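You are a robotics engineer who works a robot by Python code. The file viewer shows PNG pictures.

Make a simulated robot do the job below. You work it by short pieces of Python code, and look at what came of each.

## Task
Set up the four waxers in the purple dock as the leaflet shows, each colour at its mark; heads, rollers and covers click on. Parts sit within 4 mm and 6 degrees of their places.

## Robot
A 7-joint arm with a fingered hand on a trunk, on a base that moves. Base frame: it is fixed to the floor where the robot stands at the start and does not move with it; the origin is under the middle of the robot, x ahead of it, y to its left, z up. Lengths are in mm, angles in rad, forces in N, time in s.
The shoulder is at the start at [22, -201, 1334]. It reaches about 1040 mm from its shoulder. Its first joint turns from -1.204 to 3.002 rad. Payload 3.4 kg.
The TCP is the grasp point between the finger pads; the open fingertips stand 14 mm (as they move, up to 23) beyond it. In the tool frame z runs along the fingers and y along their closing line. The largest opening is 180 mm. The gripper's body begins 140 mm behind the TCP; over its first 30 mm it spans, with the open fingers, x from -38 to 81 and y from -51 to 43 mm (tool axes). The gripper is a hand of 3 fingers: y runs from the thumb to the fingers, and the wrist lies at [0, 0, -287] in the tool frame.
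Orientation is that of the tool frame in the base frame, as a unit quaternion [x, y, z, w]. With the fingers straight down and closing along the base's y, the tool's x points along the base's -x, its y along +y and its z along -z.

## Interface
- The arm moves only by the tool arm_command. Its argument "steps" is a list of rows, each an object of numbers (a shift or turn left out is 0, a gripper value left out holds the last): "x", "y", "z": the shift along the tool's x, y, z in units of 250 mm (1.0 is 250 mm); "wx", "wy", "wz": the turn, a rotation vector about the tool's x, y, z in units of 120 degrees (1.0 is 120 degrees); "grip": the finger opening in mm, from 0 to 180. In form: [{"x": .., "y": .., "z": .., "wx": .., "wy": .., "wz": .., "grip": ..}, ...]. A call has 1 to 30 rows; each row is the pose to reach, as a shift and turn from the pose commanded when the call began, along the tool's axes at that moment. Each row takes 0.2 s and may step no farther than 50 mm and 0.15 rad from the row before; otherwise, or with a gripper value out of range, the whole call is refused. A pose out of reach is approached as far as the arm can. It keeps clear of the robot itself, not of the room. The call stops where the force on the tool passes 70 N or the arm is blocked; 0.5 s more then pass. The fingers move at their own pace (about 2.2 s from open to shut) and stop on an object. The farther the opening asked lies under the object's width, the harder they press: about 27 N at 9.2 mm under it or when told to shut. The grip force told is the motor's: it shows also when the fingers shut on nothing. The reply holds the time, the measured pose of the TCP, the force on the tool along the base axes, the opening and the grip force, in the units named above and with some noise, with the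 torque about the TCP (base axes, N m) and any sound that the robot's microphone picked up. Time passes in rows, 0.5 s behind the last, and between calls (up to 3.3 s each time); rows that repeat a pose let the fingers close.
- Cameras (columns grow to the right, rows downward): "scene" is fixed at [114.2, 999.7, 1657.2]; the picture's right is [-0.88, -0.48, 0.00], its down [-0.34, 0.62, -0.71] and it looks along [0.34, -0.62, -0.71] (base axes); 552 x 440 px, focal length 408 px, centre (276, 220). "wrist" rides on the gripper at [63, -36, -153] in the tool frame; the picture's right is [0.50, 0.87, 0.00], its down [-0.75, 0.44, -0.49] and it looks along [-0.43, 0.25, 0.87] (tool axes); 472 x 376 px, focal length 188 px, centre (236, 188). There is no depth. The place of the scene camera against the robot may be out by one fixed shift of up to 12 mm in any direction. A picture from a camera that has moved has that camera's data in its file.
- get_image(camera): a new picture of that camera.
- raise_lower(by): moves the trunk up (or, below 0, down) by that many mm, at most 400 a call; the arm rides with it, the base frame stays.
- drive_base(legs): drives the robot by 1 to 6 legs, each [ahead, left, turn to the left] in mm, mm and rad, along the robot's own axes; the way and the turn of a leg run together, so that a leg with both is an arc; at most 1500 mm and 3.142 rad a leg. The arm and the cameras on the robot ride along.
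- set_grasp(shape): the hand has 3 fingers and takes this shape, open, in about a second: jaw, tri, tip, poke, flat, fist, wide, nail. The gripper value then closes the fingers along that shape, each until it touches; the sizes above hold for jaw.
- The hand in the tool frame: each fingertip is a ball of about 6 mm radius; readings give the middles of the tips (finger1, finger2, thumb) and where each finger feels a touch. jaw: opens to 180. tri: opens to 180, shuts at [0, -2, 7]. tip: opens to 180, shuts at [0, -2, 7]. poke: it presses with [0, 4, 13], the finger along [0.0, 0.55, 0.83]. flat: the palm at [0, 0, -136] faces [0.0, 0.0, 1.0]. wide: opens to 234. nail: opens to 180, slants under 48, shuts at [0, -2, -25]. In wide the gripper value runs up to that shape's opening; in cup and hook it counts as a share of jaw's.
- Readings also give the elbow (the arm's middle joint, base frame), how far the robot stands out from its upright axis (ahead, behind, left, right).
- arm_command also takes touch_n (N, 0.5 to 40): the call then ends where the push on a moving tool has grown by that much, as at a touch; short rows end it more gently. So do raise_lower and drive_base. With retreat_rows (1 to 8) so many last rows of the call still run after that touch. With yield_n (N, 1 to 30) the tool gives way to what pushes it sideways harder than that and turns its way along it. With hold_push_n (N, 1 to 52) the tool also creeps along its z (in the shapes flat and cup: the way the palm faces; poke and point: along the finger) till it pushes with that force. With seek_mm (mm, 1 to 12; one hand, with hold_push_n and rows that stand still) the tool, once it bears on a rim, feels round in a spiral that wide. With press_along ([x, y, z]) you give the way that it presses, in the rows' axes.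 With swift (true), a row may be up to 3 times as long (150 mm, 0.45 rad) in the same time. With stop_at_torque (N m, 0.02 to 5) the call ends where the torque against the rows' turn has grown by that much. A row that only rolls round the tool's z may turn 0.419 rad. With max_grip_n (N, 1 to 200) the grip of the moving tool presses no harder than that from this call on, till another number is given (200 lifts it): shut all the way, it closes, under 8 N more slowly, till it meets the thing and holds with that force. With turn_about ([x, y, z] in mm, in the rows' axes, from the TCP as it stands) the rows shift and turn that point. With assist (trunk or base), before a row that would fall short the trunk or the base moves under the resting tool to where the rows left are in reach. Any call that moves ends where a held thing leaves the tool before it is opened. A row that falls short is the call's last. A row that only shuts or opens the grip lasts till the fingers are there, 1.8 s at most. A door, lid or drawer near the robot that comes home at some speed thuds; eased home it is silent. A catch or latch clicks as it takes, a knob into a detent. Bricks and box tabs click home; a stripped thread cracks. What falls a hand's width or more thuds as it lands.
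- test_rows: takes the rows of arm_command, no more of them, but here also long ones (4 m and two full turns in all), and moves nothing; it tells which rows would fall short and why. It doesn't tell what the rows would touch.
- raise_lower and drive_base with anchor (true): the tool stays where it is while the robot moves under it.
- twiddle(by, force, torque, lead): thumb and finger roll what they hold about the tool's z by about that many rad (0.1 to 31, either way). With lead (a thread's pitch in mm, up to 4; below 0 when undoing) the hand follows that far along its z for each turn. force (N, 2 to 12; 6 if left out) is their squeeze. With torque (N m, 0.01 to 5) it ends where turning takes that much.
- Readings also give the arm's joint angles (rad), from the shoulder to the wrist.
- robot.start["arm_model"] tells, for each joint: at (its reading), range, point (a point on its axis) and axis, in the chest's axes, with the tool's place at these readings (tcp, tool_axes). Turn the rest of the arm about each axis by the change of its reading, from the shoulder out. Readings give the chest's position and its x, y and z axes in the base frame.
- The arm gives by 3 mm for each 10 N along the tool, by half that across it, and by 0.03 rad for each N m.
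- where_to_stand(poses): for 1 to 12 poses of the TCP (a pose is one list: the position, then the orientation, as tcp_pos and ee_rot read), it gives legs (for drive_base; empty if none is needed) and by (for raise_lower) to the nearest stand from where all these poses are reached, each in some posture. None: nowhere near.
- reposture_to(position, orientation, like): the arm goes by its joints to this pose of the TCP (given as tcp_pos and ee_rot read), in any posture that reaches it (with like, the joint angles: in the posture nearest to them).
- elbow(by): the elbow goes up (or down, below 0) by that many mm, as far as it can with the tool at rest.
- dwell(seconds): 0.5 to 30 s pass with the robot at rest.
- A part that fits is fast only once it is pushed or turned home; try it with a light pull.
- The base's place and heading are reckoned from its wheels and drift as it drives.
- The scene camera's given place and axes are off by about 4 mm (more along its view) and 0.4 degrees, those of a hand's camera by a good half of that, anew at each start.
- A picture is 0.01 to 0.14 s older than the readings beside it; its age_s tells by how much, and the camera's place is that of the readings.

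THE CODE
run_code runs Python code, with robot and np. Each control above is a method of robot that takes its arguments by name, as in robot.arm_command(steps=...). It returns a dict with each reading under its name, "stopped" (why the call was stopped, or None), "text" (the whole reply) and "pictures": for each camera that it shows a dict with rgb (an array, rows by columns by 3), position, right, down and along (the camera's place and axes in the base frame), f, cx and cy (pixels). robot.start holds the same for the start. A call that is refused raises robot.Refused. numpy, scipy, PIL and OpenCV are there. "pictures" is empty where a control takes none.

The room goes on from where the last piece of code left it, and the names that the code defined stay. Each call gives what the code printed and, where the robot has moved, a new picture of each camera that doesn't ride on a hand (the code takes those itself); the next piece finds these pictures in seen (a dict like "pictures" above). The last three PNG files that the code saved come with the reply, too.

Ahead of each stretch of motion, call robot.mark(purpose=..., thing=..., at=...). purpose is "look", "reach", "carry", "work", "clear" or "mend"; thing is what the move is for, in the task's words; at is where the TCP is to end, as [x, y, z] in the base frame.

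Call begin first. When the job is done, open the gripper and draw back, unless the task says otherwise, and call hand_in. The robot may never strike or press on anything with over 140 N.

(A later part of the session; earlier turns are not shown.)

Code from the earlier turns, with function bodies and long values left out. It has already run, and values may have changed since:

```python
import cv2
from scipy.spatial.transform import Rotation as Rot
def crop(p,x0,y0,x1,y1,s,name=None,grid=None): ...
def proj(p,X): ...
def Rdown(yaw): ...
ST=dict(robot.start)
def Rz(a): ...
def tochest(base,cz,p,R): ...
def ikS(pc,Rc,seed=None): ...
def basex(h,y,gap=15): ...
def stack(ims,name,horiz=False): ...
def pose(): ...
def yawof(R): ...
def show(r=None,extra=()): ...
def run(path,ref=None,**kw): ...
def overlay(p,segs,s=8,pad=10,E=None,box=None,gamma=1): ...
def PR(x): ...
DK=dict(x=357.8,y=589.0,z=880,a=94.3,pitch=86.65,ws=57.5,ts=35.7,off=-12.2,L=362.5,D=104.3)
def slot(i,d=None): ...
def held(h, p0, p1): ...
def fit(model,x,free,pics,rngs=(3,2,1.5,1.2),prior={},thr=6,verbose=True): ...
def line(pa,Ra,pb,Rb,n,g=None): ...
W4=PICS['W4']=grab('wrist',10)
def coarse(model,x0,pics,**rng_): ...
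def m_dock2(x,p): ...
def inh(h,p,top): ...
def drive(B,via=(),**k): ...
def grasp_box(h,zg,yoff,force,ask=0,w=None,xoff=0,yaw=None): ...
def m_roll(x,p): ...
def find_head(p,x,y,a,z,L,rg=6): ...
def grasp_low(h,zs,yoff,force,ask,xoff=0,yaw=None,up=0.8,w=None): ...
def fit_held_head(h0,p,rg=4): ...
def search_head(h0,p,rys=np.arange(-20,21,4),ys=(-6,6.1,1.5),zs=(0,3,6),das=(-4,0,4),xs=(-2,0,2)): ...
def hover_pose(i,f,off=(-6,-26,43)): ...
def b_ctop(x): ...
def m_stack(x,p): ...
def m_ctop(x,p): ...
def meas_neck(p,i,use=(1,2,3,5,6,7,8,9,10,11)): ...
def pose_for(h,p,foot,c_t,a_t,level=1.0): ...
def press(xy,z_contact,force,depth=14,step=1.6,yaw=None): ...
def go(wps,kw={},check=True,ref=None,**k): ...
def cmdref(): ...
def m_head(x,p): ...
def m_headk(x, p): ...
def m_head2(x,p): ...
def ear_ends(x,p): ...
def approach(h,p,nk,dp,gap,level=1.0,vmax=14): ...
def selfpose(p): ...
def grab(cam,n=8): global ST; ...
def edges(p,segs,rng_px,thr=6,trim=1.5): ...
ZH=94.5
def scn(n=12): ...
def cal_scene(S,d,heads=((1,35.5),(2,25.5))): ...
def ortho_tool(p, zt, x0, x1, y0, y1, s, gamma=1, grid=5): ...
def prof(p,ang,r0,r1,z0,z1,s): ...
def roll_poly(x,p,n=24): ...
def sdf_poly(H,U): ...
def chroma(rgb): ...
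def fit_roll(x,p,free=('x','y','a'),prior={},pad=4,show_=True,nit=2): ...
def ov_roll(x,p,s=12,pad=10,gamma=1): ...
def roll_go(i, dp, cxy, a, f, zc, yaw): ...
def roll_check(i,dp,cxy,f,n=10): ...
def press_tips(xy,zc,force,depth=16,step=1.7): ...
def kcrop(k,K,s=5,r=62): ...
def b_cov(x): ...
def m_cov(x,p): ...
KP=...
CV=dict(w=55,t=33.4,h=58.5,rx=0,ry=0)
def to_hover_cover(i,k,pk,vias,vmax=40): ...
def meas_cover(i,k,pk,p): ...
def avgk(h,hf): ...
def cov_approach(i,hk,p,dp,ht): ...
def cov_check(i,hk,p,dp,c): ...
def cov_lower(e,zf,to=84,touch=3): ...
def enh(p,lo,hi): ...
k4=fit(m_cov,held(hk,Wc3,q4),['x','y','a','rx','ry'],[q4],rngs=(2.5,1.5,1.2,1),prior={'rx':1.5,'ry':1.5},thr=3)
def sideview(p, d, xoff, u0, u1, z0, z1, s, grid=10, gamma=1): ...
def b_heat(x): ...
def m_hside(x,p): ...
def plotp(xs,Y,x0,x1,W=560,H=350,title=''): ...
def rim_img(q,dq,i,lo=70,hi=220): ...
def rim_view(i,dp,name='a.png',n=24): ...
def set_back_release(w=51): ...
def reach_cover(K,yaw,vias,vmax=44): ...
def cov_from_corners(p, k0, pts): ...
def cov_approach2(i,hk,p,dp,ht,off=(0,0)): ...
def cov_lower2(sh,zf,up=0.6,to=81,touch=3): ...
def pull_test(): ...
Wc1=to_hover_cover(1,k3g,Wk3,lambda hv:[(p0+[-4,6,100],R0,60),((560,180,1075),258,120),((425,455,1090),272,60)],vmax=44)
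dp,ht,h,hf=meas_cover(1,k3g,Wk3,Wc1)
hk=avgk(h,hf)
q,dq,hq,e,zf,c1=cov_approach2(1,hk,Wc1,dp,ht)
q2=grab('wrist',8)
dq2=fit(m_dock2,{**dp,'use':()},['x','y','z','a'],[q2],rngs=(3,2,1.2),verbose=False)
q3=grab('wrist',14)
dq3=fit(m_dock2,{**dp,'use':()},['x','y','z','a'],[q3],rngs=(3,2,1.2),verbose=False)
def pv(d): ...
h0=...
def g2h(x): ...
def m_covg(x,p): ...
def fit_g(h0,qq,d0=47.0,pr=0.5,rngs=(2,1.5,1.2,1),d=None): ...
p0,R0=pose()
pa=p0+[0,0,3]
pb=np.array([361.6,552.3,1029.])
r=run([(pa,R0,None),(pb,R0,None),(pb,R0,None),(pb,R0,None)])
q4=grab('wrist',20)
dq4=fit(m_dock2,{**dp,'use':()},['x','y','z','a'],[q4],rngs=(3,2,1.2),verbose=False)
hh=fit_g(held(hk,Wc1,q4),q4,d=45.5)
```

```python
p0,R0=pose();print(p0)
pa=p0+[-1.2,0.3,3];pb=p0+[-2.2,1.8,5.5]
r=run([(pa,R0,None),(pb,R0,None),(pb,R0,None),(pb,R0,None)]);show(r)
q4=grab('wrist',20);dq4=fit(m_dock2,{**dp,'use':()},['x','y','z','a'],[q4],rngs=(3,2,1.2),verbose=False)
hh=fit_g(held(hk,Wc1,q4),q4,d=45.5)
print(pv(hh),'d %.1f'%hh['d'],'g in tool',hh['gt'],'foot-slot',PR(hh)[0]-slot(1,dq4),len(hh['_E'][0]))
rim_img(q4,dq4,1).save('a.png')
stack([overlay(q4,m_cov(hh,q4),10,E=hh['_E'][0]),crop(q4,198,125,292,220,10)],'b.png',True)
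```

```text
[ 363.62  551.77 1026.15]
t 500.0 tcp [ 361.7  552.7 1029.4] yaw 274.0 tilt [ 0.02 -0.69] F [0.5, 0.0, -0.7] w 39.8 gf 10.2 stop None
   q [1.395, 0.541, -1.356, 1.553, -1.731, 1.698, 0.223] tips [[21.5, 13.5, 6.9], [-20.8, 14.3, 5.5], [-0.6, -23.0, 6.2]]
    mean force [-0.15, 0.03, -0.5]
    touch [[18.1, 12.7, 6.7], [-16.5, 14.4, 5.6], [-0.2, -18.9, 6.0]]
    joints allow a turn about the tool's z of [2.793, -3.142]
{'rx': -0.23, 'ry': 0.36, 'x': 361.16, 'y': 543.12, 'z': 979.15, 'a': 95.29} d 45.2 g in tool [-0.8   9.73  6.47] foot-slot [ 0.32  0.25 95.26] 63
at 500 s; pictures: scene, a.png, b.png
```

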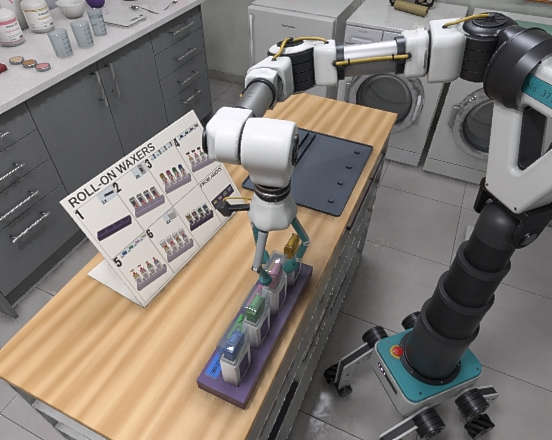

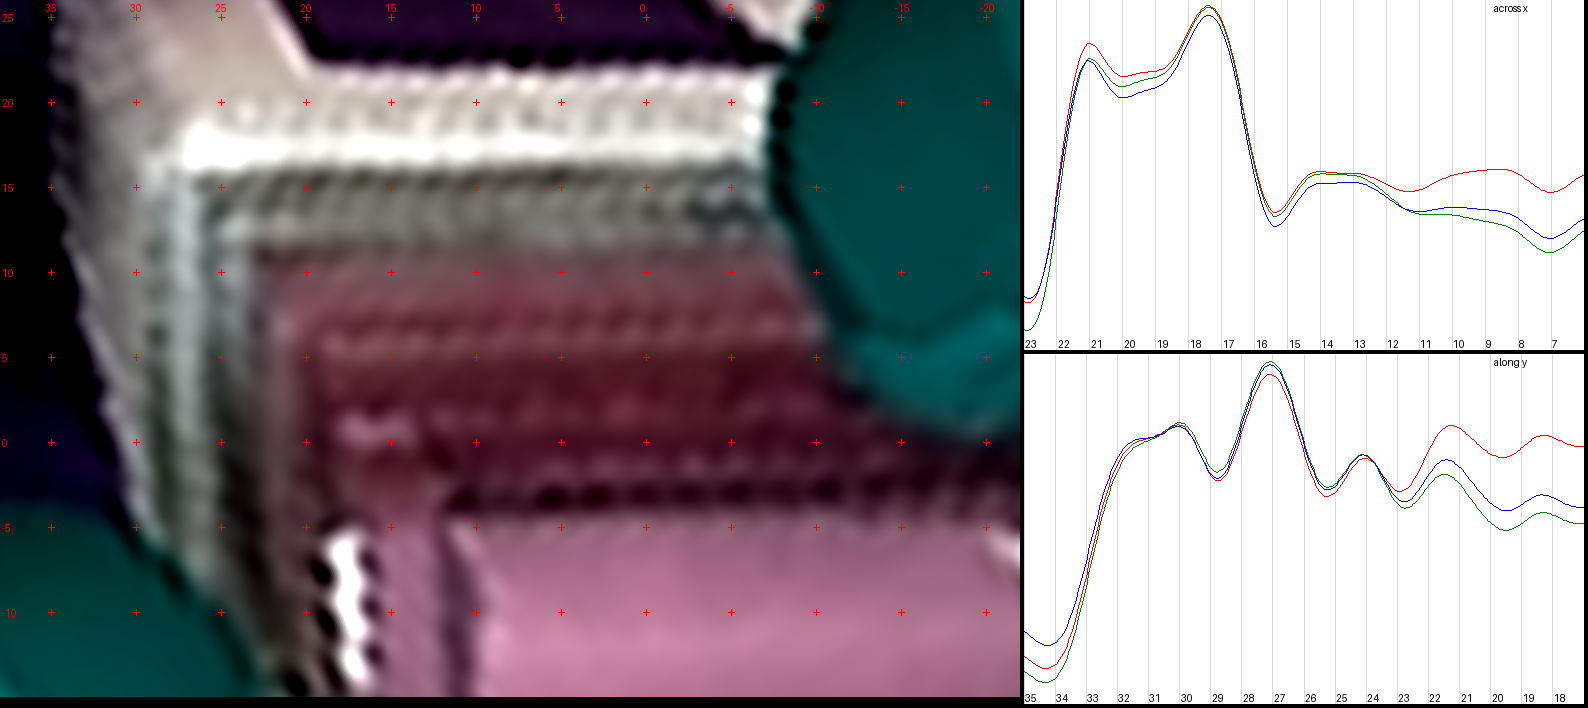

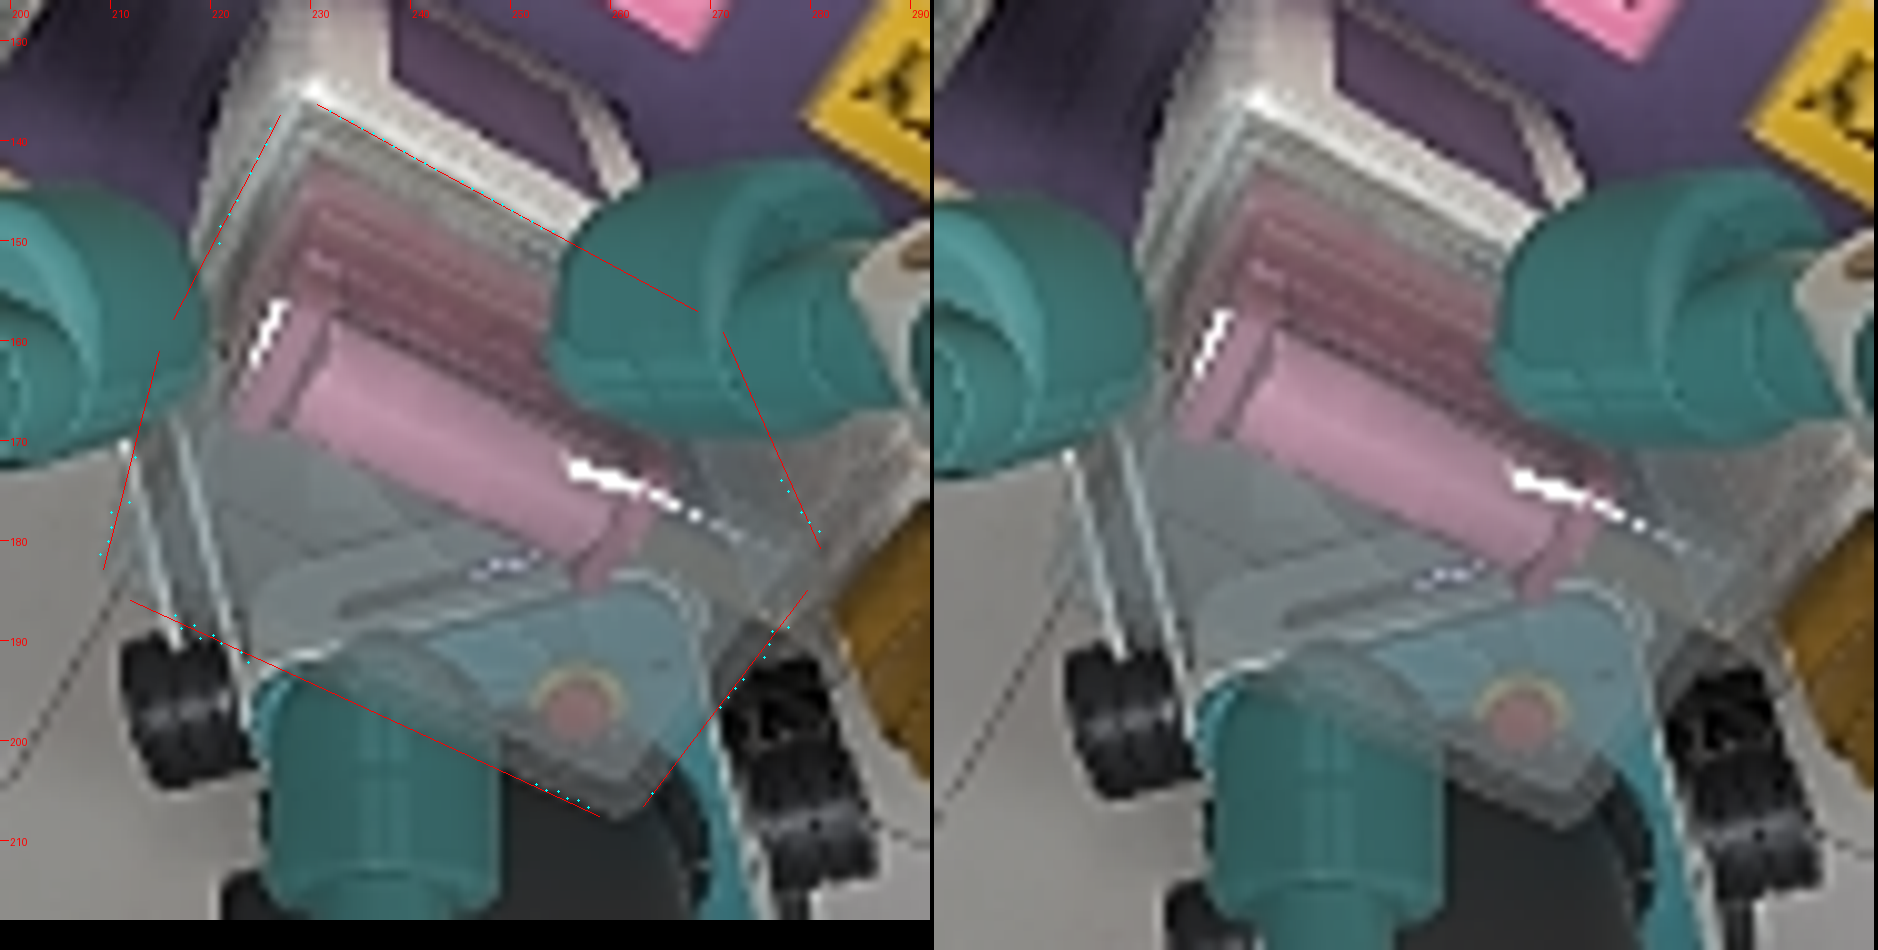

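```python
for n,v in list(globals().items()):
    if isinstance(v,dict) and 'rgb' in v and 'tcp' in v and 1010<v['tcp'][2]<1040 and v['tcp'][1]>500 and v['tcp'][0]<380:
        print(n,v['tcp'],round(yawof(v['R']),1))
def rim_meas(q,dq,i):
    s=slot(i,dq);R=Rz(dq['a']);S=10;us=38-(np.arange(60*S)+.5)/S;vs=26-(np.arange(41*S)+.5)/S
    X=np.stack(np.broadcast_arrays(us[None,:],-vs[:,None],ZH),-1).reshape(-1,3)@R.T+s
    uv=proj(q,X).reshape(len(vs),len(us),2).astype(np.float32)-0.5
    im=cv2.remap(q['rgb'].astype(np.float32),uv[...,0],uv[...,1],cv2.INTER_CUBIC)
    L=im.mean(2);C=im.max(2)-im.min(2)
    def ed(pr,ax,lo,hi,sg):
        g=np.gradient(pr)*sg;m=(ax>lo)&(ax<hi);g=np.where(m,g,0);j=g.argmax();w=np.clip(g-0.5*g[j],0,None);w[np.abs(ax-ax[j])>1.2]=0
        return (w*ax).sum()/w.sum()
    out={}
    for nm,(a,b) in dict(u18=(14,20),u10=(7,13),u0=(-3,4)).items():
        m=(us>a)&(us<b);out[nm]=np.round([ed(L[:,m].mean(1),vs,14,20,-1),ed(C[:,m].mean(1),vs,9,15.5,1),ed(L[:,m].mean(1),vs,20,26,1)],2)
    m=(vs>4)&(vs<10);out['y']=np.round([ed(L[m].mean(0),us,26,31,1),ed(L[m].mean(0),us,24,29,-1),ed(C[m].mean(0),us,19,25.5,1)],2)
    return out
for nm,qq,dd in(('q',q,dq),('q2',q2,dq2),('q3',q3,dq3),('q4',q4,dq4)):print(nm,rim_meas(qq,dd,1))
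```

```text
q [ 361.82  553.82 1029.26] 274.1
Wq [ 360.42  553.68 1015.01] 275.7
q2 [ 361.12  552.6  1027.62] 274.0
q3 [ 359.28  551.2  1025.46] 274.0
q4 [ 361.07  553.22 1030.72] 274.0
q5 [ 349.14  722.04 1025.29] 272.1
q6 [ 349.71  723.02 1021.02] 272.0
q7 [ 348.62  727.32 1013.46] 272.5
q8 [ 348.82  724.81 1018.47] 272.5
S8 [ 363.89  543.97 1029.02] 274.5
S9 [ 350.82  725.18 1022.59] 272.0
qq [ 359.28  551.2  1025.46] 274.0
qg [ 361.29  560.55 1017.65] 274.8
S10 [ 350.82  725.18 1022.59] 272.0
S11 [ 350.21  724.74 1020.8 ] 272.0
S12 [ 350.21  724.74 1020.8 ] 272.0
Sx [ 350.21  724.74 1020.8 ] 272.0
q {'u18': array([16.82, 10.39, 21.71]), 'u10': array([16.79, 10.58, 21.88]), 'u0': array([16.82, 10.76, 21.94]), 'y': array([29.5 , 28.2 , 22.23])}
q2 {'u18': array([15.98, 10.84, 22.02]), 'u10': array([15.99, 10.55, 22.03]), 'u0': array([15.92, 10.96, 21.94]), 'y': array([28.79, 26.74, 22.89])}
q3 {'u18': array([16.36, 11.35, 22.18]), 'u10': array([16.55, 11.11, 22.07]), 'u0': array([16.68, 11.43, 22.15]), 'y': array([26.96, 25.64, 21.69])}
q4 {'u18': array([16.26, 10.64, 22.1 ]), 'u10': array([16.28, 10.56, 21.92]), 'u0': array([16.49, 10.75, 22.01]), 'y': array([27.94, 26.15, 22.31])}
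at 500 s; pictures: none, as the robot has not moved
```

```python
ims=[]
for nm in('q5','q6','q7','q8'):
    qq=globals()[nm];dd=fit(m_dock2,{**DK,'use':()},['x','y','z','a'],[qq],rngs=(4,3,2,1.2),verbose=False)
    print(nm,'tcp-slot',qq['tcp']-slot(3,dd),rim_meas(qq,dd,3));ims.append(rim_img(qq,dd,3).resize((794,354)))
stack([stack(ims[:2],None,True),stack(ims[2:],None,True)],'a.png')
print('q4 tcp-slot',q4['tcp']-slot(1,dq4),'q2',q2['tcp']-slot(1,dq2),'q',q['tcp']-slot(1,dq))
```

```text
q5 tcp-slot [  0.68   7.42 142.99] {'u18': array([16.77, 10.7 , 22.42]), 'u10': array([16.67, 10.81, 22.35]), 'u0': array([16.53, 11.04, 22.29]), 'y': array([30.92, 25.47, 19.85])}
q6 tcp-slot [  0.54   9.88 138.72] {'u18': array([17.8 , 11.46, 22.55]), 'u10': array([17.59, 11.69, 22.56]), 'u0': array([17.54, 11.93, 22.29]), 'y': array([28.19, 25.76, 20.41])}
q7 tcp-slot [ -0.85  12.62 131.34] {'u18': array([18.56, 12.06, 21.32]), 'u10': array([18.47, 10.63, 21.5 ]), 'u0': array([18.32, 10.7 , 21.26]), 'y': array([28.82, 24.15, 21.56])}
q8 tcp-slot [ -0.31  11.07 135.84] {'u18': array([18.08, 11.51, 21.35]), 'u10': array([18.01,  9.98, 21.02]), 'u0': array([17.86,  9.85, 21.11]), 'y': array([27.4 , 28.66, 20.55])}
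q4 tcp-slot [  0.23  10.35 146.83] q2 [ -0.84  10.65 144.06] q [  0.48  11.14 146.07]
at 500 s; pictures: a.png
```

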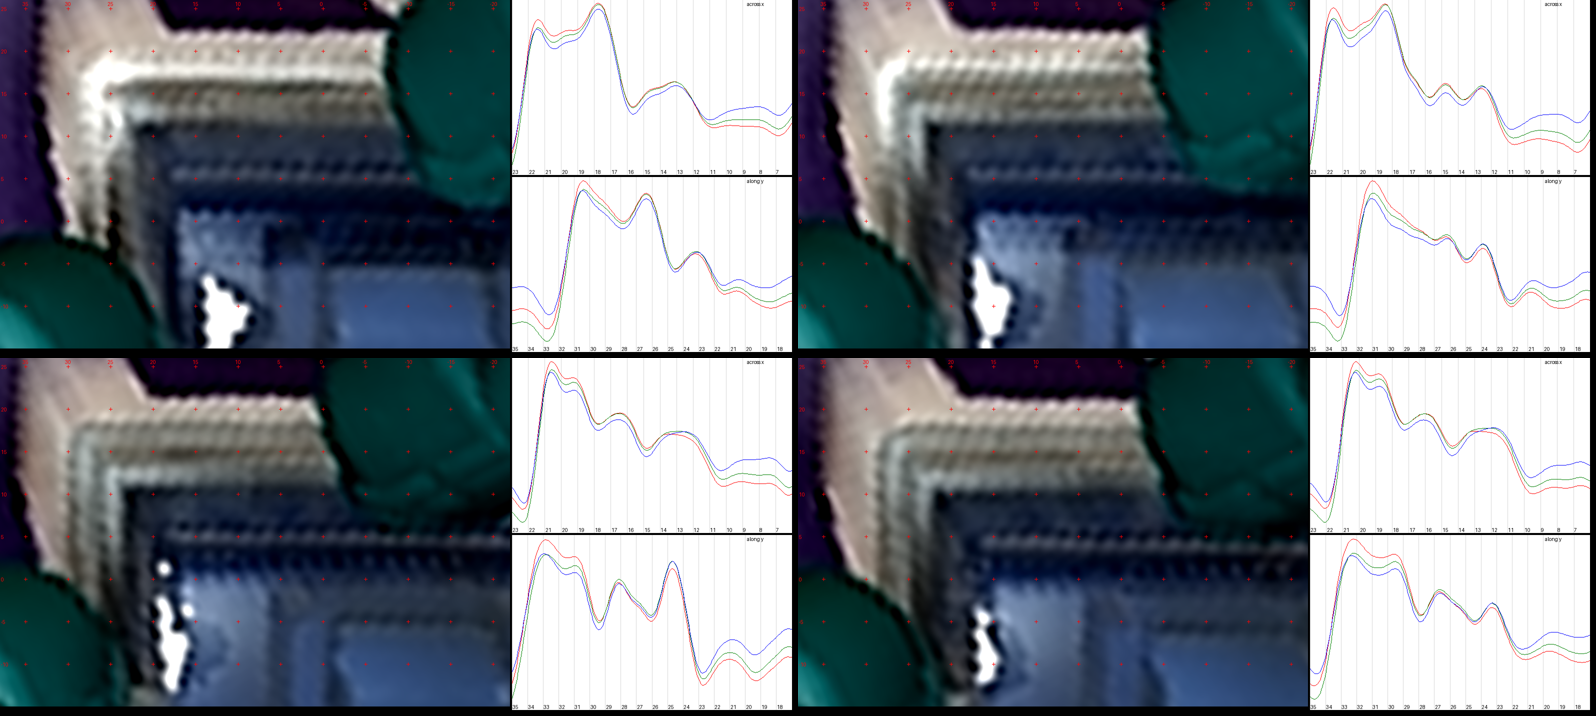

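```python
robot.mark(purpose='carry',thing='cover',at=[362.,552.5,1022.])
p0,R0=pose();pb=p0+[0.7,-0.4,-2.8]
r=run([((p0+pb)/2,R0,None),(pb,R0,None)]);show(r)
qa=grab('wrist',20);dqa=fit(m_dock2,{**dp,'use':()},['x','y','z','a'],[qa],rngs=(3,2,1.2),verbose=False)
print('tcp-slot',qa['tcp']-slot(1,dqa),rim_meas(qa,dqa,1))
rim_img(qa,dqa,1).save('a.png')
```

```text
t 501.0 tcp [ 362.9  551.  1027.2] yaw 274.0 tilt [ 0.02 -0.69] F [-0.6, 1.0, 0.5] w 39.2 gf 10.1 stop None
   q [1.389, 0.543, -1.358, 1.553, -1.733, 1.695, 0.222] tips [[21.5, 13.5, 6.9], [-20.8, 14.3, 5.5], [-0.6, -23.0, 6.2]]
    touch [[17.9, 13.2, 7.0], [-16.7, 13.9, 6.1], [-0.2, -18.8, 5.8]]
    joints allow a turn about the tool's z of [2.793, -3.142]
tcp-slot [  0.7   10.29 143.59] {'u18': array([17.4 , 10.8 , 21.98]), 'u10': array([17.46, 10.75, 22.1 ]), 'u0': array([17.54, 10.9 , 21.95]), 'y': array([28.  , 26.32, 22.06])}
at 501 s; pictures: scene, a.png
```

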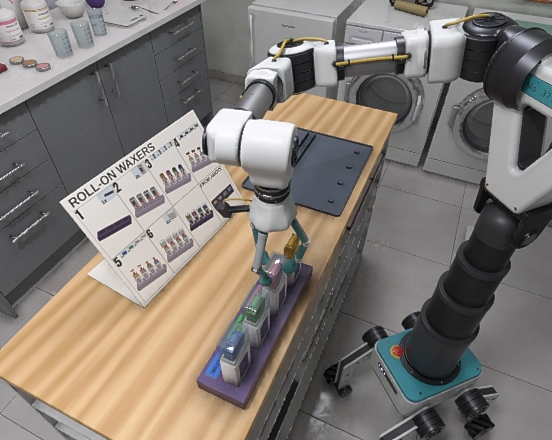

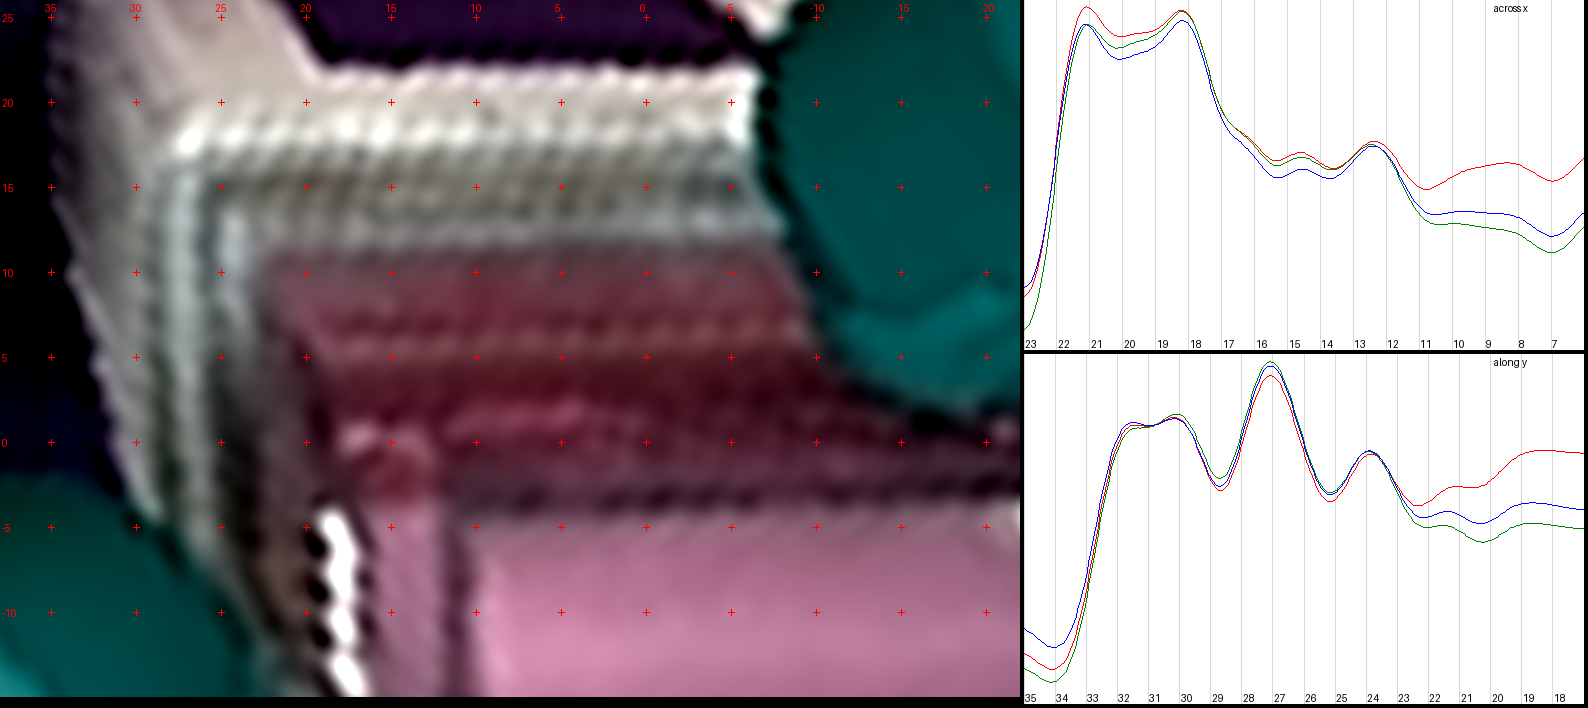

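```python
robot.mark(purpose='work',thing='cover',at=[362.,552.,1020.])
p0,R0=pose()
r=run(line(p0,R0,p0+[0,-0.3,-9],R0,6),touch_n=6);show(r);print(r['text'].split('\n')[-3:], [l for l in r['text'].split('\n') if 'heard' in l])
qa=grab('wrist',14);dqa=fit(m_dock2,{**dp,'use':()},['x','y','z','a'],[qa],rngs=(3,2,1.2),verbose=False)
print('tcp-slot',qa['tcp']-slot(1,dqa),rim_meas(qa,dqa,1))
rim_img(qa,dqa,1).save('a.png')
```

```text
t 502.6 tcp [ 362.5  552.7 1018.2] yaw 274.0 tilt [ 0.02 -0.69] F [0.9, -0.2, 2.9] w 39.0 gf 10.1 stop None
   q [1.381, 0.541, -1.363, 1.552, -1.742, 1.686, 0.22] tips [[21.5, 13.5, 6.9], [-20.8, 14.3, 5.5], [-0.6, -23.0, 6.2]]
    touch [[18.3, 12.6, 7.1], [-16.9, 13.6, 5.9], [0.0, -19.5, 6.0]]
    joints allow a turn about the tool's z of [2.793, -3.142]
    heard snap
['chest position: [-21.0, 187.3, 1339.0]', 'chest axes: [[0.6391, 0.769, -0.0083], [-0.769, 0.6392, 0.0034], [0.0079, 0.0042, 1.0]]', 'heard: snap'] ['heard: snap']
tcp-slot [  0.13  10.05 136.97] {'u18': array([18.46, 10.83, 22.19]), 'u10': array([18.63, 10.94, 22.08]), 'u0': array([18.88, 11.03, 22.15]), 'y': array([28.02, 26.56, 22.22])}
at 503 s; pictures: scene, a.png
```

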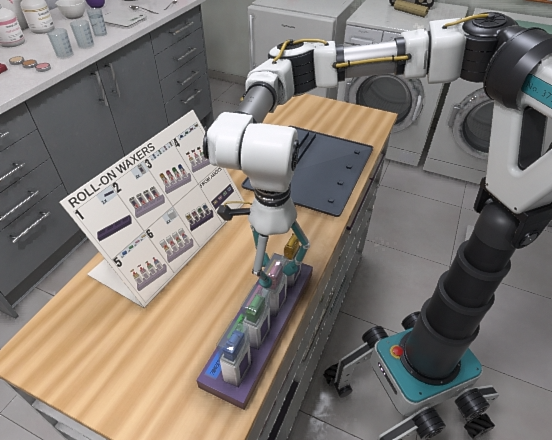

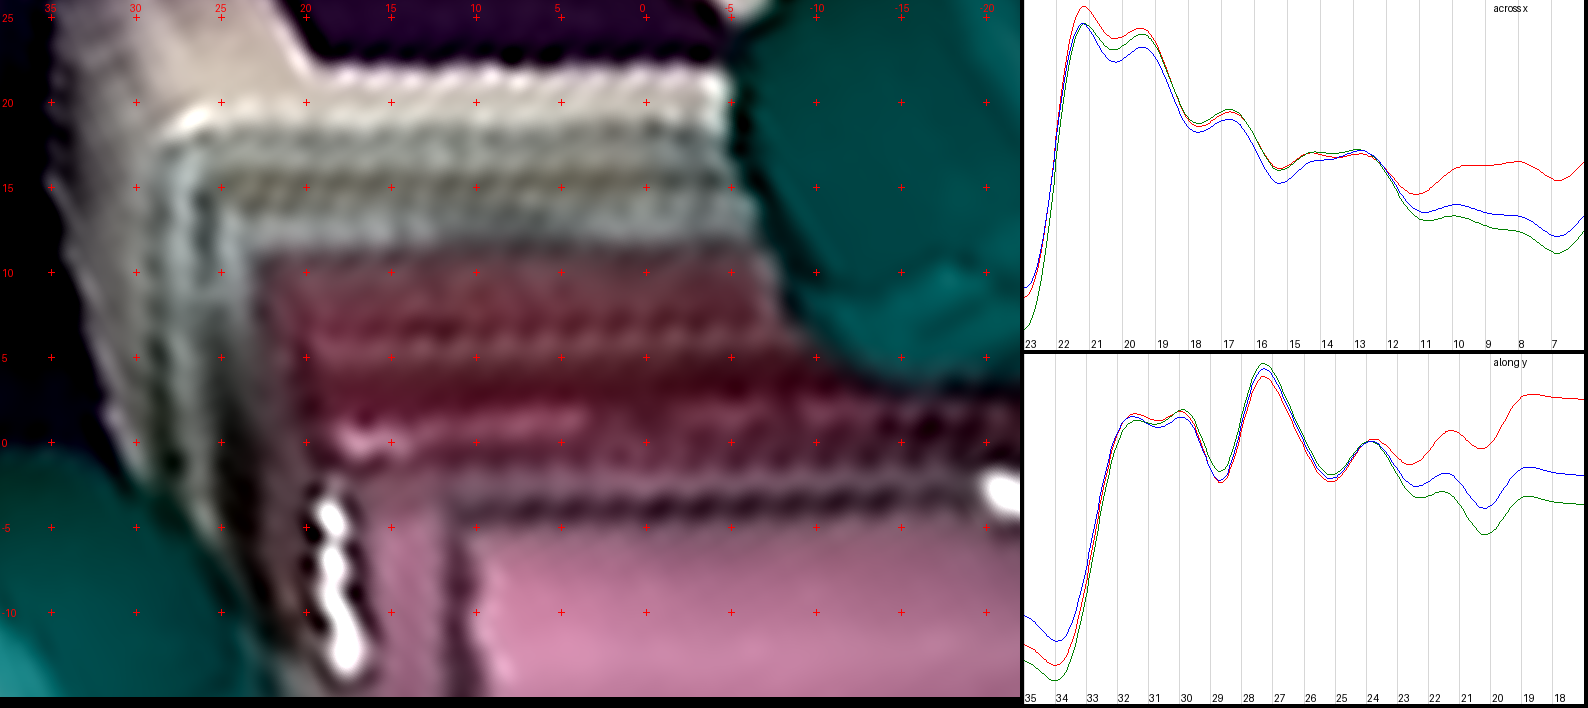

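```python
p0,R0=pose()
r=run(line(p0,R0,p0+[0,0,-4],R0,3),touch_n=7);show(r)
p1,R1=pose()
pa=p1+[0,0,9]
r=run([(p1+[0,0,3],R1,None),(p1+[0,0,6],R1,None),(pa,R1,None),(pa,R1,None),(pa,R1,None)]);show(r)
```

```text
t 503.5 tcp [ 361.8  552.8 1017.9] yaw 274.0 tilt [ 0.02 -0.69] F [0.1, -1.3, 8.5] w 39.1 gf 10.4 stop None
   q [1.379, 0.539, -1.363, 1.548, -1.744, 1.682, 0.218] tips [[21.5, 13.5, 6.9], [-20.8, 14.3, 5.5], [-0.6, -23.0, 6.2]]
    touch [[17.2, 12.6, 7.1], [-16.1, 14.2, 5.5], [-0.7, -18.8, 6.8]]
    joints allow a turn about the tool's z of [2.793, -3.142]
t 504.8 tcp [ 363.2  552.7 1022.7] yaw 274.0 tilt [ 0.02 -0.69] F [0.6, -0.5, -2.9] w 40.1 gf 9.8 stop None
   q [1.384, 0.545, -1.361, 1.555, -1.738, 1.689, 0.222] tips [[21.5, 13.5, 6.9], [-20.8, 14.3, 5.5], [-0.6, -23.0, 6.2]]
    mean force [-0.17, -0.42, -2.64]
    touch [[18.1, 13.9, 7.1], [-17.7, 13.7, 6.2], [-0.1, -19.0, 6.5]]
    joints allow a turn about the tool's z of [2.793, -3.142]
at 505 s; pictures: scene
```

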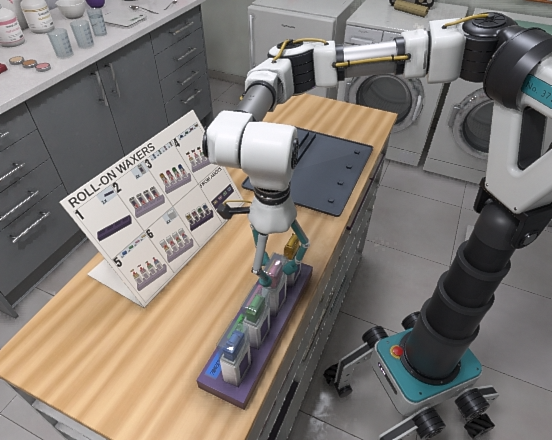

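```python
set_back_release(46)
print(KP['K4'],ST['robot x, y, heading'],ST['trunk travel left (down, up)'] if 'trunk travel left (down, up)' in ST else ST.keys())
```

```text
t 506.4 tcp [ 361.5  551.5 1019.9] yaw 274.0 tilt [ 0.14 -0.68] F [1.0, 1.4, 0.8] w 40.9 gf 9.6 stop stopped in row 4: the force on the tool changed by as much as was asked; the commanded pose now lies on the row's line, as far along as the tool got
   q [1.381, 0.539, -1.363, 1.553, -1.742, 1.686, 0.223] tips [[21.5, 13.5, 6.9], [-20.8, 14.3, 5.5], [-0.6, -23.0, 6.2]]
    touch [[17.9, 12.7, 6.5], [-17.1, 14.3, 6.1], [0.2, -19.5, 5.5]]
    joints allow a turn about the tool's z of [2.793, -3.142]
    stopped in row 4 the force on the tool changed by as much as was asked; the commanded pose now lies on the row's line, as far along as the tool got
{'x': 866.3, 'y': -139.4, 'z': 850, 'a': 153.6} [-30.0, 184.6, 0.876] [-445.0, 97.0]
at 507 s; pictures: scene
```

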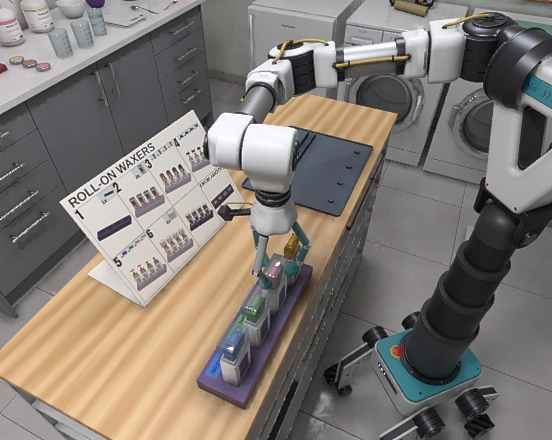

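```python
K=KP['K4']
gK=np.array([K['x'],K['y'],K['z']+52.5])-Rdown(153.6)@[-1.2,7.5,0]
s0=slot(0)+[0,10,0]
def quat(y):return list(Rot.from_matrix(Rdown(y)).as_quat())
poses=[list(gK)+quat(153.6),list(gK+[0,0,90])+quat(153.6),list(s0+[0,0,135])+quat(274.2),list(s0+[-7,-10,200])+quat(274.2)]
print(robot.where_to_stand(poses=[[float(v) for v in p] for p in poses])['text'])
for b in [(-30,185,50.2),(-20,80,50),(-17,40,50),(-14,0,50),(-11,-40,50),(7,4,66.6),(-5,20,60),(-8,60,60),(0,60,66)]:
    out=[]
    for p,y in((gK,153.6),(gK+[0,0,90],153.6),(s0+[0,0,135],274.2),(s0+[-7,-10,200],274.2)):
        qq_,e_,P_=ikS(*tochest(b,1339,p,Rdown(y)));out.append('%.0f q4=%.2f q2=%.2f'%(e_,qq_[3],qq_[1]))
    print(b,'xmax %.0f'%basex(b[2],b[1],10),out)
```

```text
legs: [[-150.0, -225.0, 0.0], [0.0, 0.0, 0.524]]
by: -100.0
(-30, 185, 50.2) xmax -28 ['36 q4=0.11 q2=1.23', '24 q4=0.11 q2=1.28', '0 q4=1.81 q2=0.78', '0 q4=1.85 q2=0.79']
(-20, 80, 50) xmax -20 ['4 q4=0.11 q2=1.11', '0 q4=0.29 q2=1.24', '0 q4=1.48 q2=0.51', '0 q4=1.53 q2=0.53']
(-17, 40, 50) xmax -17 ['0 q4=0.18 q2=1.11', '0 q4=0.41 q2=1.25', '0 q4=1.34 q2=0.41', '0 q4=1.39 q2=0.43']
(-14, 0, 50) xmax -14 ['0 q4=0.30 q2=1.12', '0 q4=0.48 q2=1.23', '0 q4=1.17 q2=0.30', '0 q4=1.23 q2=0.33']
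(-11, -40, 50) xmax -10 ['0 q4=0.36 q2=1.09', '0 q4=0.52 q2=1.19', '0 q4=0.98 q2=0.19', '0 q4=1.05 q2=0.21']
(7, 4, 66.6) xmax 5 ['0 q4=0.75 q2=1.66', '0 q4=0.82 q2=1.76', '0 q4=1.47 q2=0.69', '0 q4=1.52 q2=0.71']
(-5, 20, 60) xmax -7 ['0 q4=0.59 q2=1.47', '0 q4=0.68 q2=1.57', '0 q4=1.42 q2=0.59', '0 q4=1.47 q2=0.60']
(-8, 60, 60) xmax -10 ['0 q4=0.52 q2=1.48', '0 q4=0.61 q2=1.59', '0 q4=1.56 q2=0.68', '0 q4=1.61 q2=0.70']
(0, 60, 66) xmax -0 ['0 q4=0.63 q2=1.66', '0 q4=0.70 q2=1.77', '0 q4=1.65 q2=0.81', '0 q4=1.70 q2=0.83']
at 507 s; pictures: scene
```

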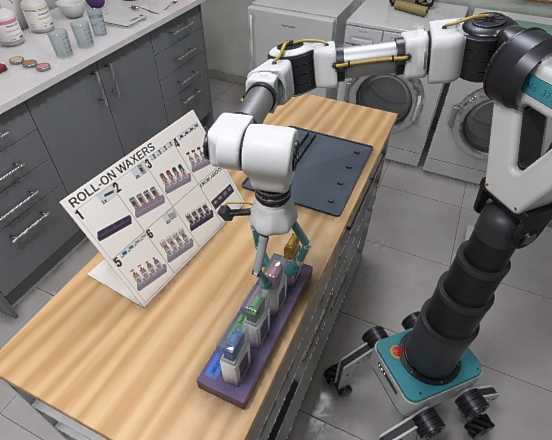

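```python
p0,R0=pose()
robot.mark(purpose='reach',thing='cover',at=[float(v) for v in gK])
go([(np.r_[p0[:2],1068],R0,16),(np.array([440.,440,1085]),255),(np.array([585.,235,1075]),215)],grip=54,gspan=(0.4,1),vmax=44)
r=drive((1,25,66))
print(pose()[0],yawof(pose()[1]))
```

```text
t 510.5 tcp [ 584.3  236.8 1075.9] yaw 214.7 tilt [-0.05 -0.1 ] F [1.2, 0.2, -0.3] w 55.2 gf 0.0 stop None
   q [1.297, 1.431, -1.185, 1.777, -1.595, 1.688, 0.607] tips [[28.8, 17.3, 7.1], [-29.4, 17.4, 6.9], [-0.2, -33.6, 6.7]]
    joints allow a turn about the tool's z of [2.269, -3.491]
t 512.5 tcp [ 578.8  234.9 1075.8] yaw 230.5 tilt [-0.04 -0.11] F [0.5, -0.2, -0.5] w 55.2 gf 0.0 stop None
   q [1.297, 1.431, -1.185, 1.775, -1.595, 1.688, 0.606] tips [[28.8, 17.3, 7.1], [-29.4, 17.4, 6.9], [-0.2, -33.6, 6.7]]
    robot x, y, heading [5.1, 17.9, 1.156]
[ 578.8  234.9 1075.8] 230.48416359447134
at 513 s; pictures: scene
```

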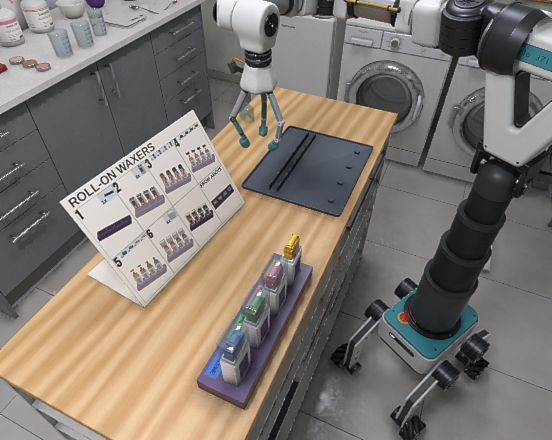

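```python
K=KP['K4'];yaw=153.6
robot.mark(purpose='reach',thing='cover',at=[float(v) for v in gK])
go([(gK+[-25,30,105],yaw+4,50),(gK+[0,0,42],yaw)],vmax=44)
W4=grab('wrist',14)
k4=coarse(m_cov,{**CV,**K},[W4],x=(8,2),y=(8,2))
k4=fit(m_cov,k4,['x','y','a'],[W4],rngs=(3,2,1.5,1.2),thr=3)
stack([crop(W4,130,60,340,250,4,None,20),overlay(W4,m_cov(k4,W4),8,E=k4['_E'][0])],'a.png',True)
```

```text
t 516.5 tcp [ 874.2 -146.5  943.6] yaw 153.9 tilt [ 0.32 -0.07] F [0.6, -0.4, -0.3] w 55.2 gf 0.0 stop None
   q [1.141, 1.744, -1.716, 0.824, -1.112, 1.203, 0.6] tips [[28.8, 17.3, 7.1], [-29.4, 17.4, 6.9], [-0.2, -33.6, 6.7]]
    joints allow a turn about the tool's z of [2.443, -3.491]
Traceback (most recent call last):
  File "code222", line 4, in <module>
    W4=grab('wrist',14)
  File "code89", line 14, in grab
    selfpose(p);ST=dict(ST);ST['tcp_pos']=p['tcp'].tolist();ST['ee_rot']=quat(p['R'])
                                                                         ~~~~^^^^^^^^
  File "code220", line 6, in quat
    def quat(y):return list(Rot.from_matrix(Rdown(y)).as_quat())
                                            ~~~~~^^^
  File "code5", line 16, in Rdown
    a=np.radians(yaw);y=np.array([np.cos(a),np.sin(a),0]);z=np.array([0,0,-1.]);return np.stack([np.cross(y,z),y,z],1)
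                        ~~~~~~~~^^^^^^^^^^^^^^^^^^^^^^^^^
ValueError: setting an array element with a sequence. The requested array has an inhomogeneous shape after 1 dimensions. The detected shape was (3,) + inhomogeneous part.
at 517 s; pictures: scene
```

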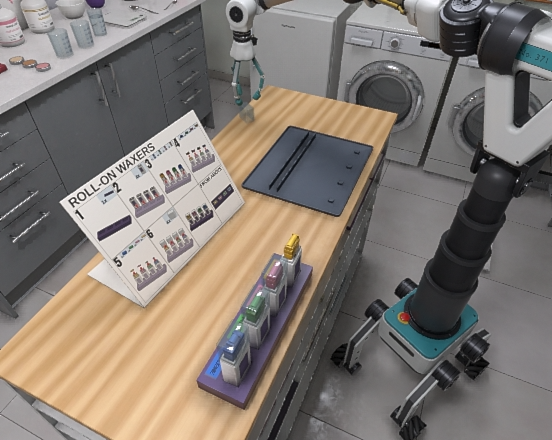

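```python
def quat(R):return Rot.from_matrix(R).as_quat().tolist()
W4=grab('wrist',14)
k4=coarse(m_cov,{**CV,**K},[W4],x=(8,2),y=(8,2))
k4=fit(m_cov,k4,['x','y','a'],[W4],rngs=(3,2,1.5,1.2),thr=3)
print(W4['tcp'])
stack([crop(W4,130,60,340,250,4,None,20),overlay(W4,m_cov(k4,W4),8,E=k4['_E'][0])],'a.png',True)
```

```text
{'x': 867.21, 'y': -143.12, 'a': 152.72} n [76] med res 0.22
[ 873.18 -147.33  944.55]
at 517 s; pictures: a.png
```

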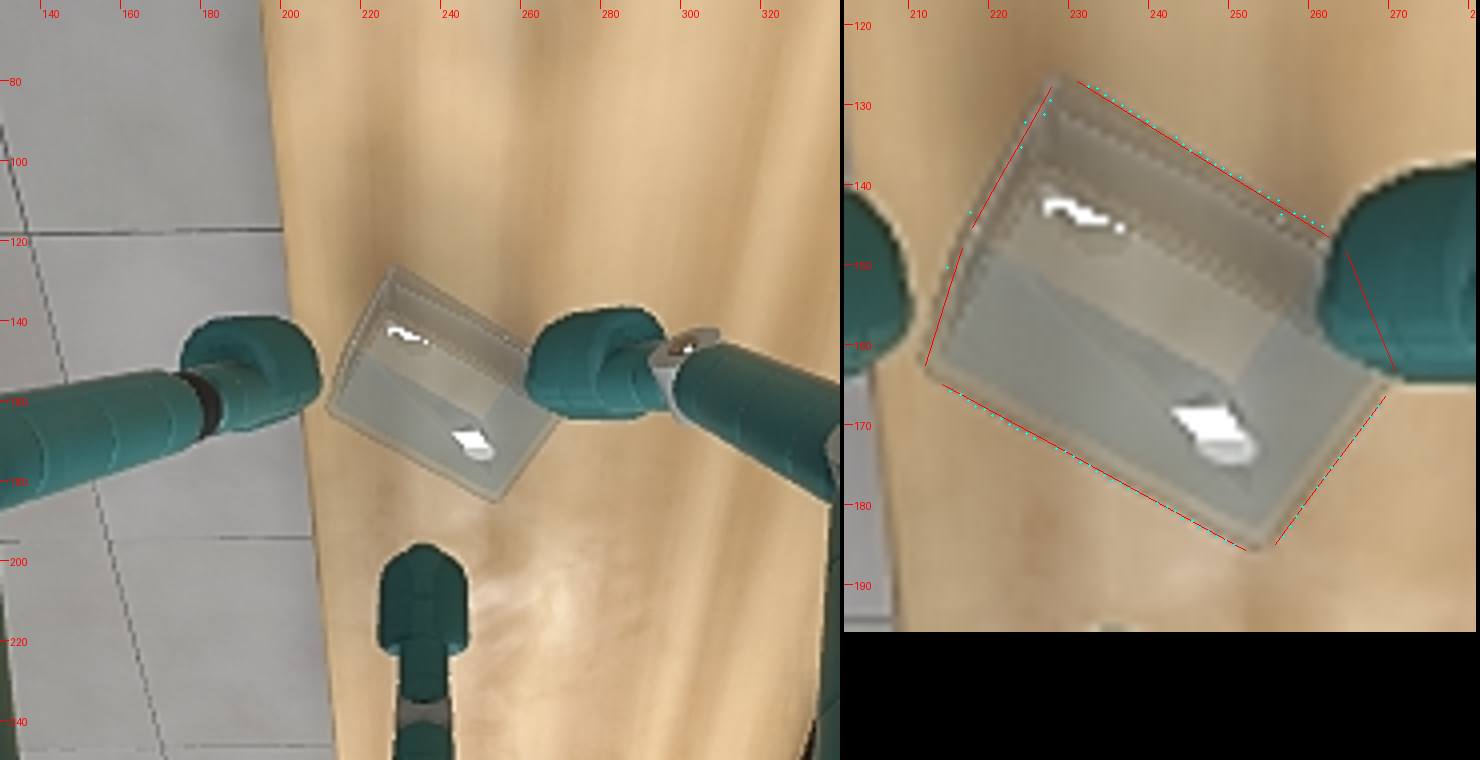

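```python
Wk4=grasp_box(k4,903,7.5,10,35,xoff=-1.0);show(ST) if False else None
print(ST['grip_width'],ST['gripper_force'],ST['touch'])
k4g=fit(m_cov,k4,['x','y','a'],[Wk4],rngs=(3,2,1.5,1.2),thr=3);inh(k4g,Wk4,58.5)
stack([crop(Wk4,130,60,340,250,4,None,20),overlay(Wk4,m_cov(k4g,Wk4),8,E=k4g['_E'][0])],'a.png',True)
```

```text
t 517.8 tcp [ 873.7 -143.4  903.5] yaw 152.5 tilt [-0.35 -0.08] F [-0.6, -0.4, -0.5] w 55.2 gf 0.2 stop None
   q [1.103, 1.677, -1.845, 0.768, -0.956, 1.119, 0.571] tips [[28.8, 17.3, 7.1], [-29.4, 17.4, 6.9], [-0.2, -33.6, 6.7]]
    joints allow a turn about the tool's z of [2.443, -3.491]
t 518.9 tcp [ 873.7 -143.4  903.3] yaw 152.5 tilt [-0.35 -0.08] F [0.7, 0.4, -0.8] w 40.9 gf 9.8 stop None
   q [1.103, 1.677, -1.845, 0.768, -0.956, 1.119, 0.571] tips [[21.5, 11.9, 7.1], [-21.3, 11.8, 6.6], [0.3, -26.1, 5.5]]
    mean force [0.06, 0.16, -0.35]
    touch [[17.6, 11.8, 7.2], [-16.8, 11.5, 6.9], [0.2, -21.9, 7.0]]
    joints allow a turn about the tool's z of [2.443, -3.491]
40.9 9.8 [[17.6, 11.8, 7.2], [-16.8, 11.5, 6.9], [0.2, -21.9, 7.0]]
{'x': 867.15, 'y': -140.28, 'a': 151.11} n [78] med res 0.19
foot [-0.82  7.85 53.65] top [-0.66  8.1  -4.85] world foot [ 867.15 -140.28  850.  ]
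at 519 s; pictures: scene, a.png
```

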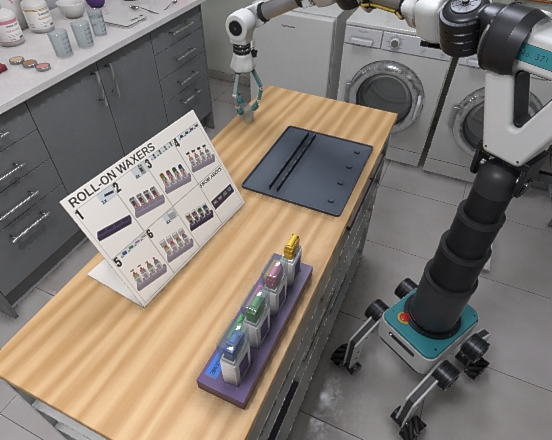

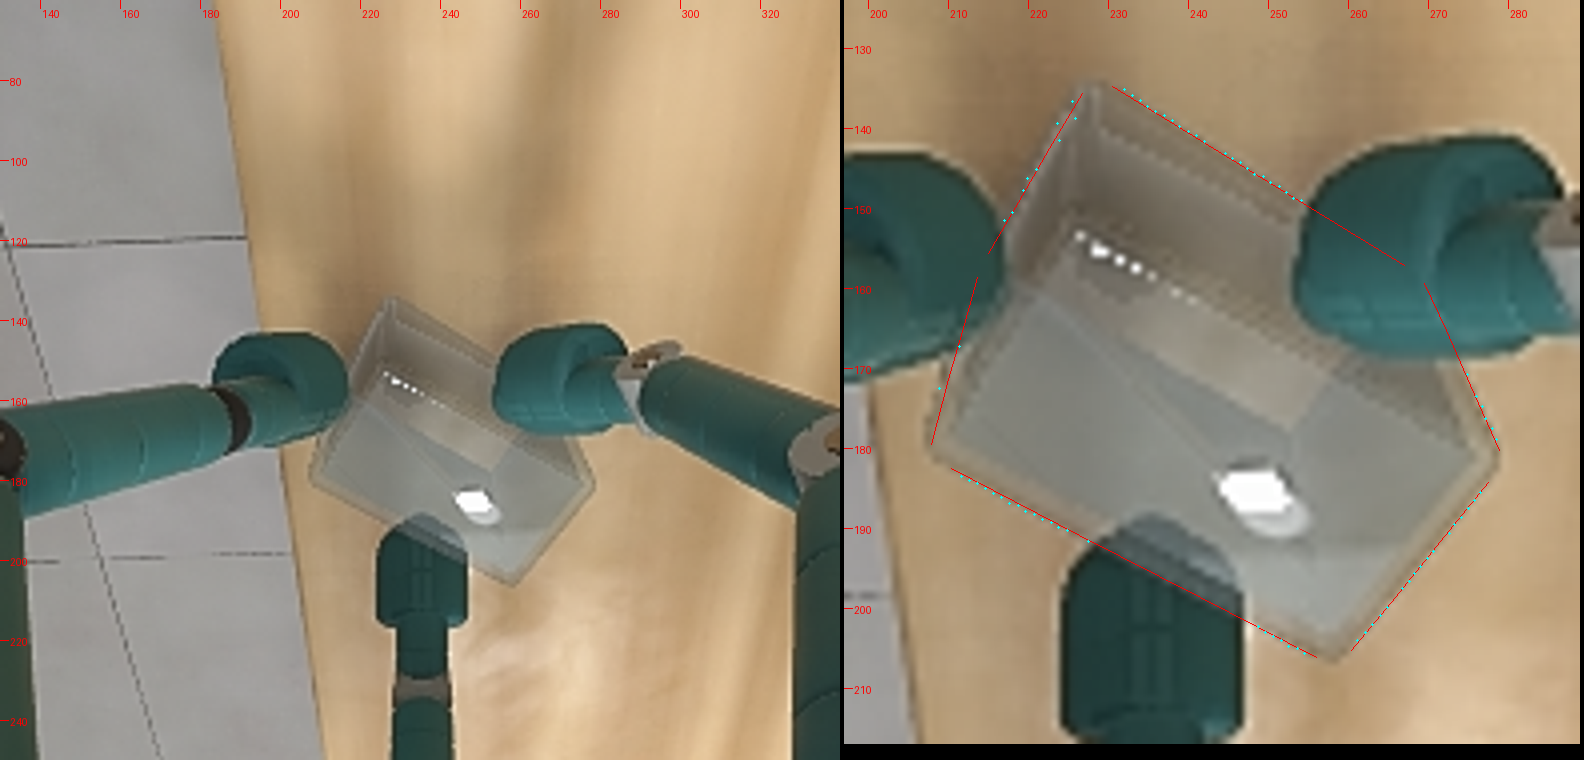

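```python
p0,R0=pose()
Wc0=to_hover_cover(0,k4g,Wk4,lambda hv:[(p0+[-5,5,75],yawof(R0),40),(np.array([570.,190,1085]),222,120),(hv+[35,-45,8],266,30)],vmax=42)
dp,ht,h,hf=meas_cover(0,k4g,Wk4,Wc0)
```

```text
t 524.8 tcp [ 364.2  456.5 1085.5] yaw 275.4 tilt [0.11 0.12] F [-0.2, 0.8, -0.3] w 40.3 gf 10.3 stop None
   q [1.428, 0.709, -1.25, 1.583, -1.691, 1.794, 0.33] tips [[21.0, 13.3, 6.6], [-21.0, 12.5, 6.5], [0.0, -23.6, 5.9]]
    touch [[18.0, 12.3, 7.2], [-17.5, 13.9, 7.1], [0.0, -20.3, 5.9]]
    joints allow a turn about the tool's z of [2.618, -3.316]
{'x': 358.46, 'y': 585.12, 'z': 883.34, 'a': 94.28} n [588] med res 0.10
{'x': 368.56, 'y': 455.96, 'a': 94.89} n [136] med res 0.20
slot [368.15 455.51 883.34]
{'x': 362.24, 'y': 448.03, 'a': 273.8, 'rx': 0.15, 'ry': 2.21} n [64] med res 0.24
foot [-0.82  7.85 53.65] top [-0.66  8.1  -4.85] world foot [ 362.16  447.91 1031.09]
foot [-0.73  7.73 53.65] top [-0.91  9.77 -4.81] world foot [ 362.24  448.03 1031.09]
at 525 s; pictures: scene, a.png
```

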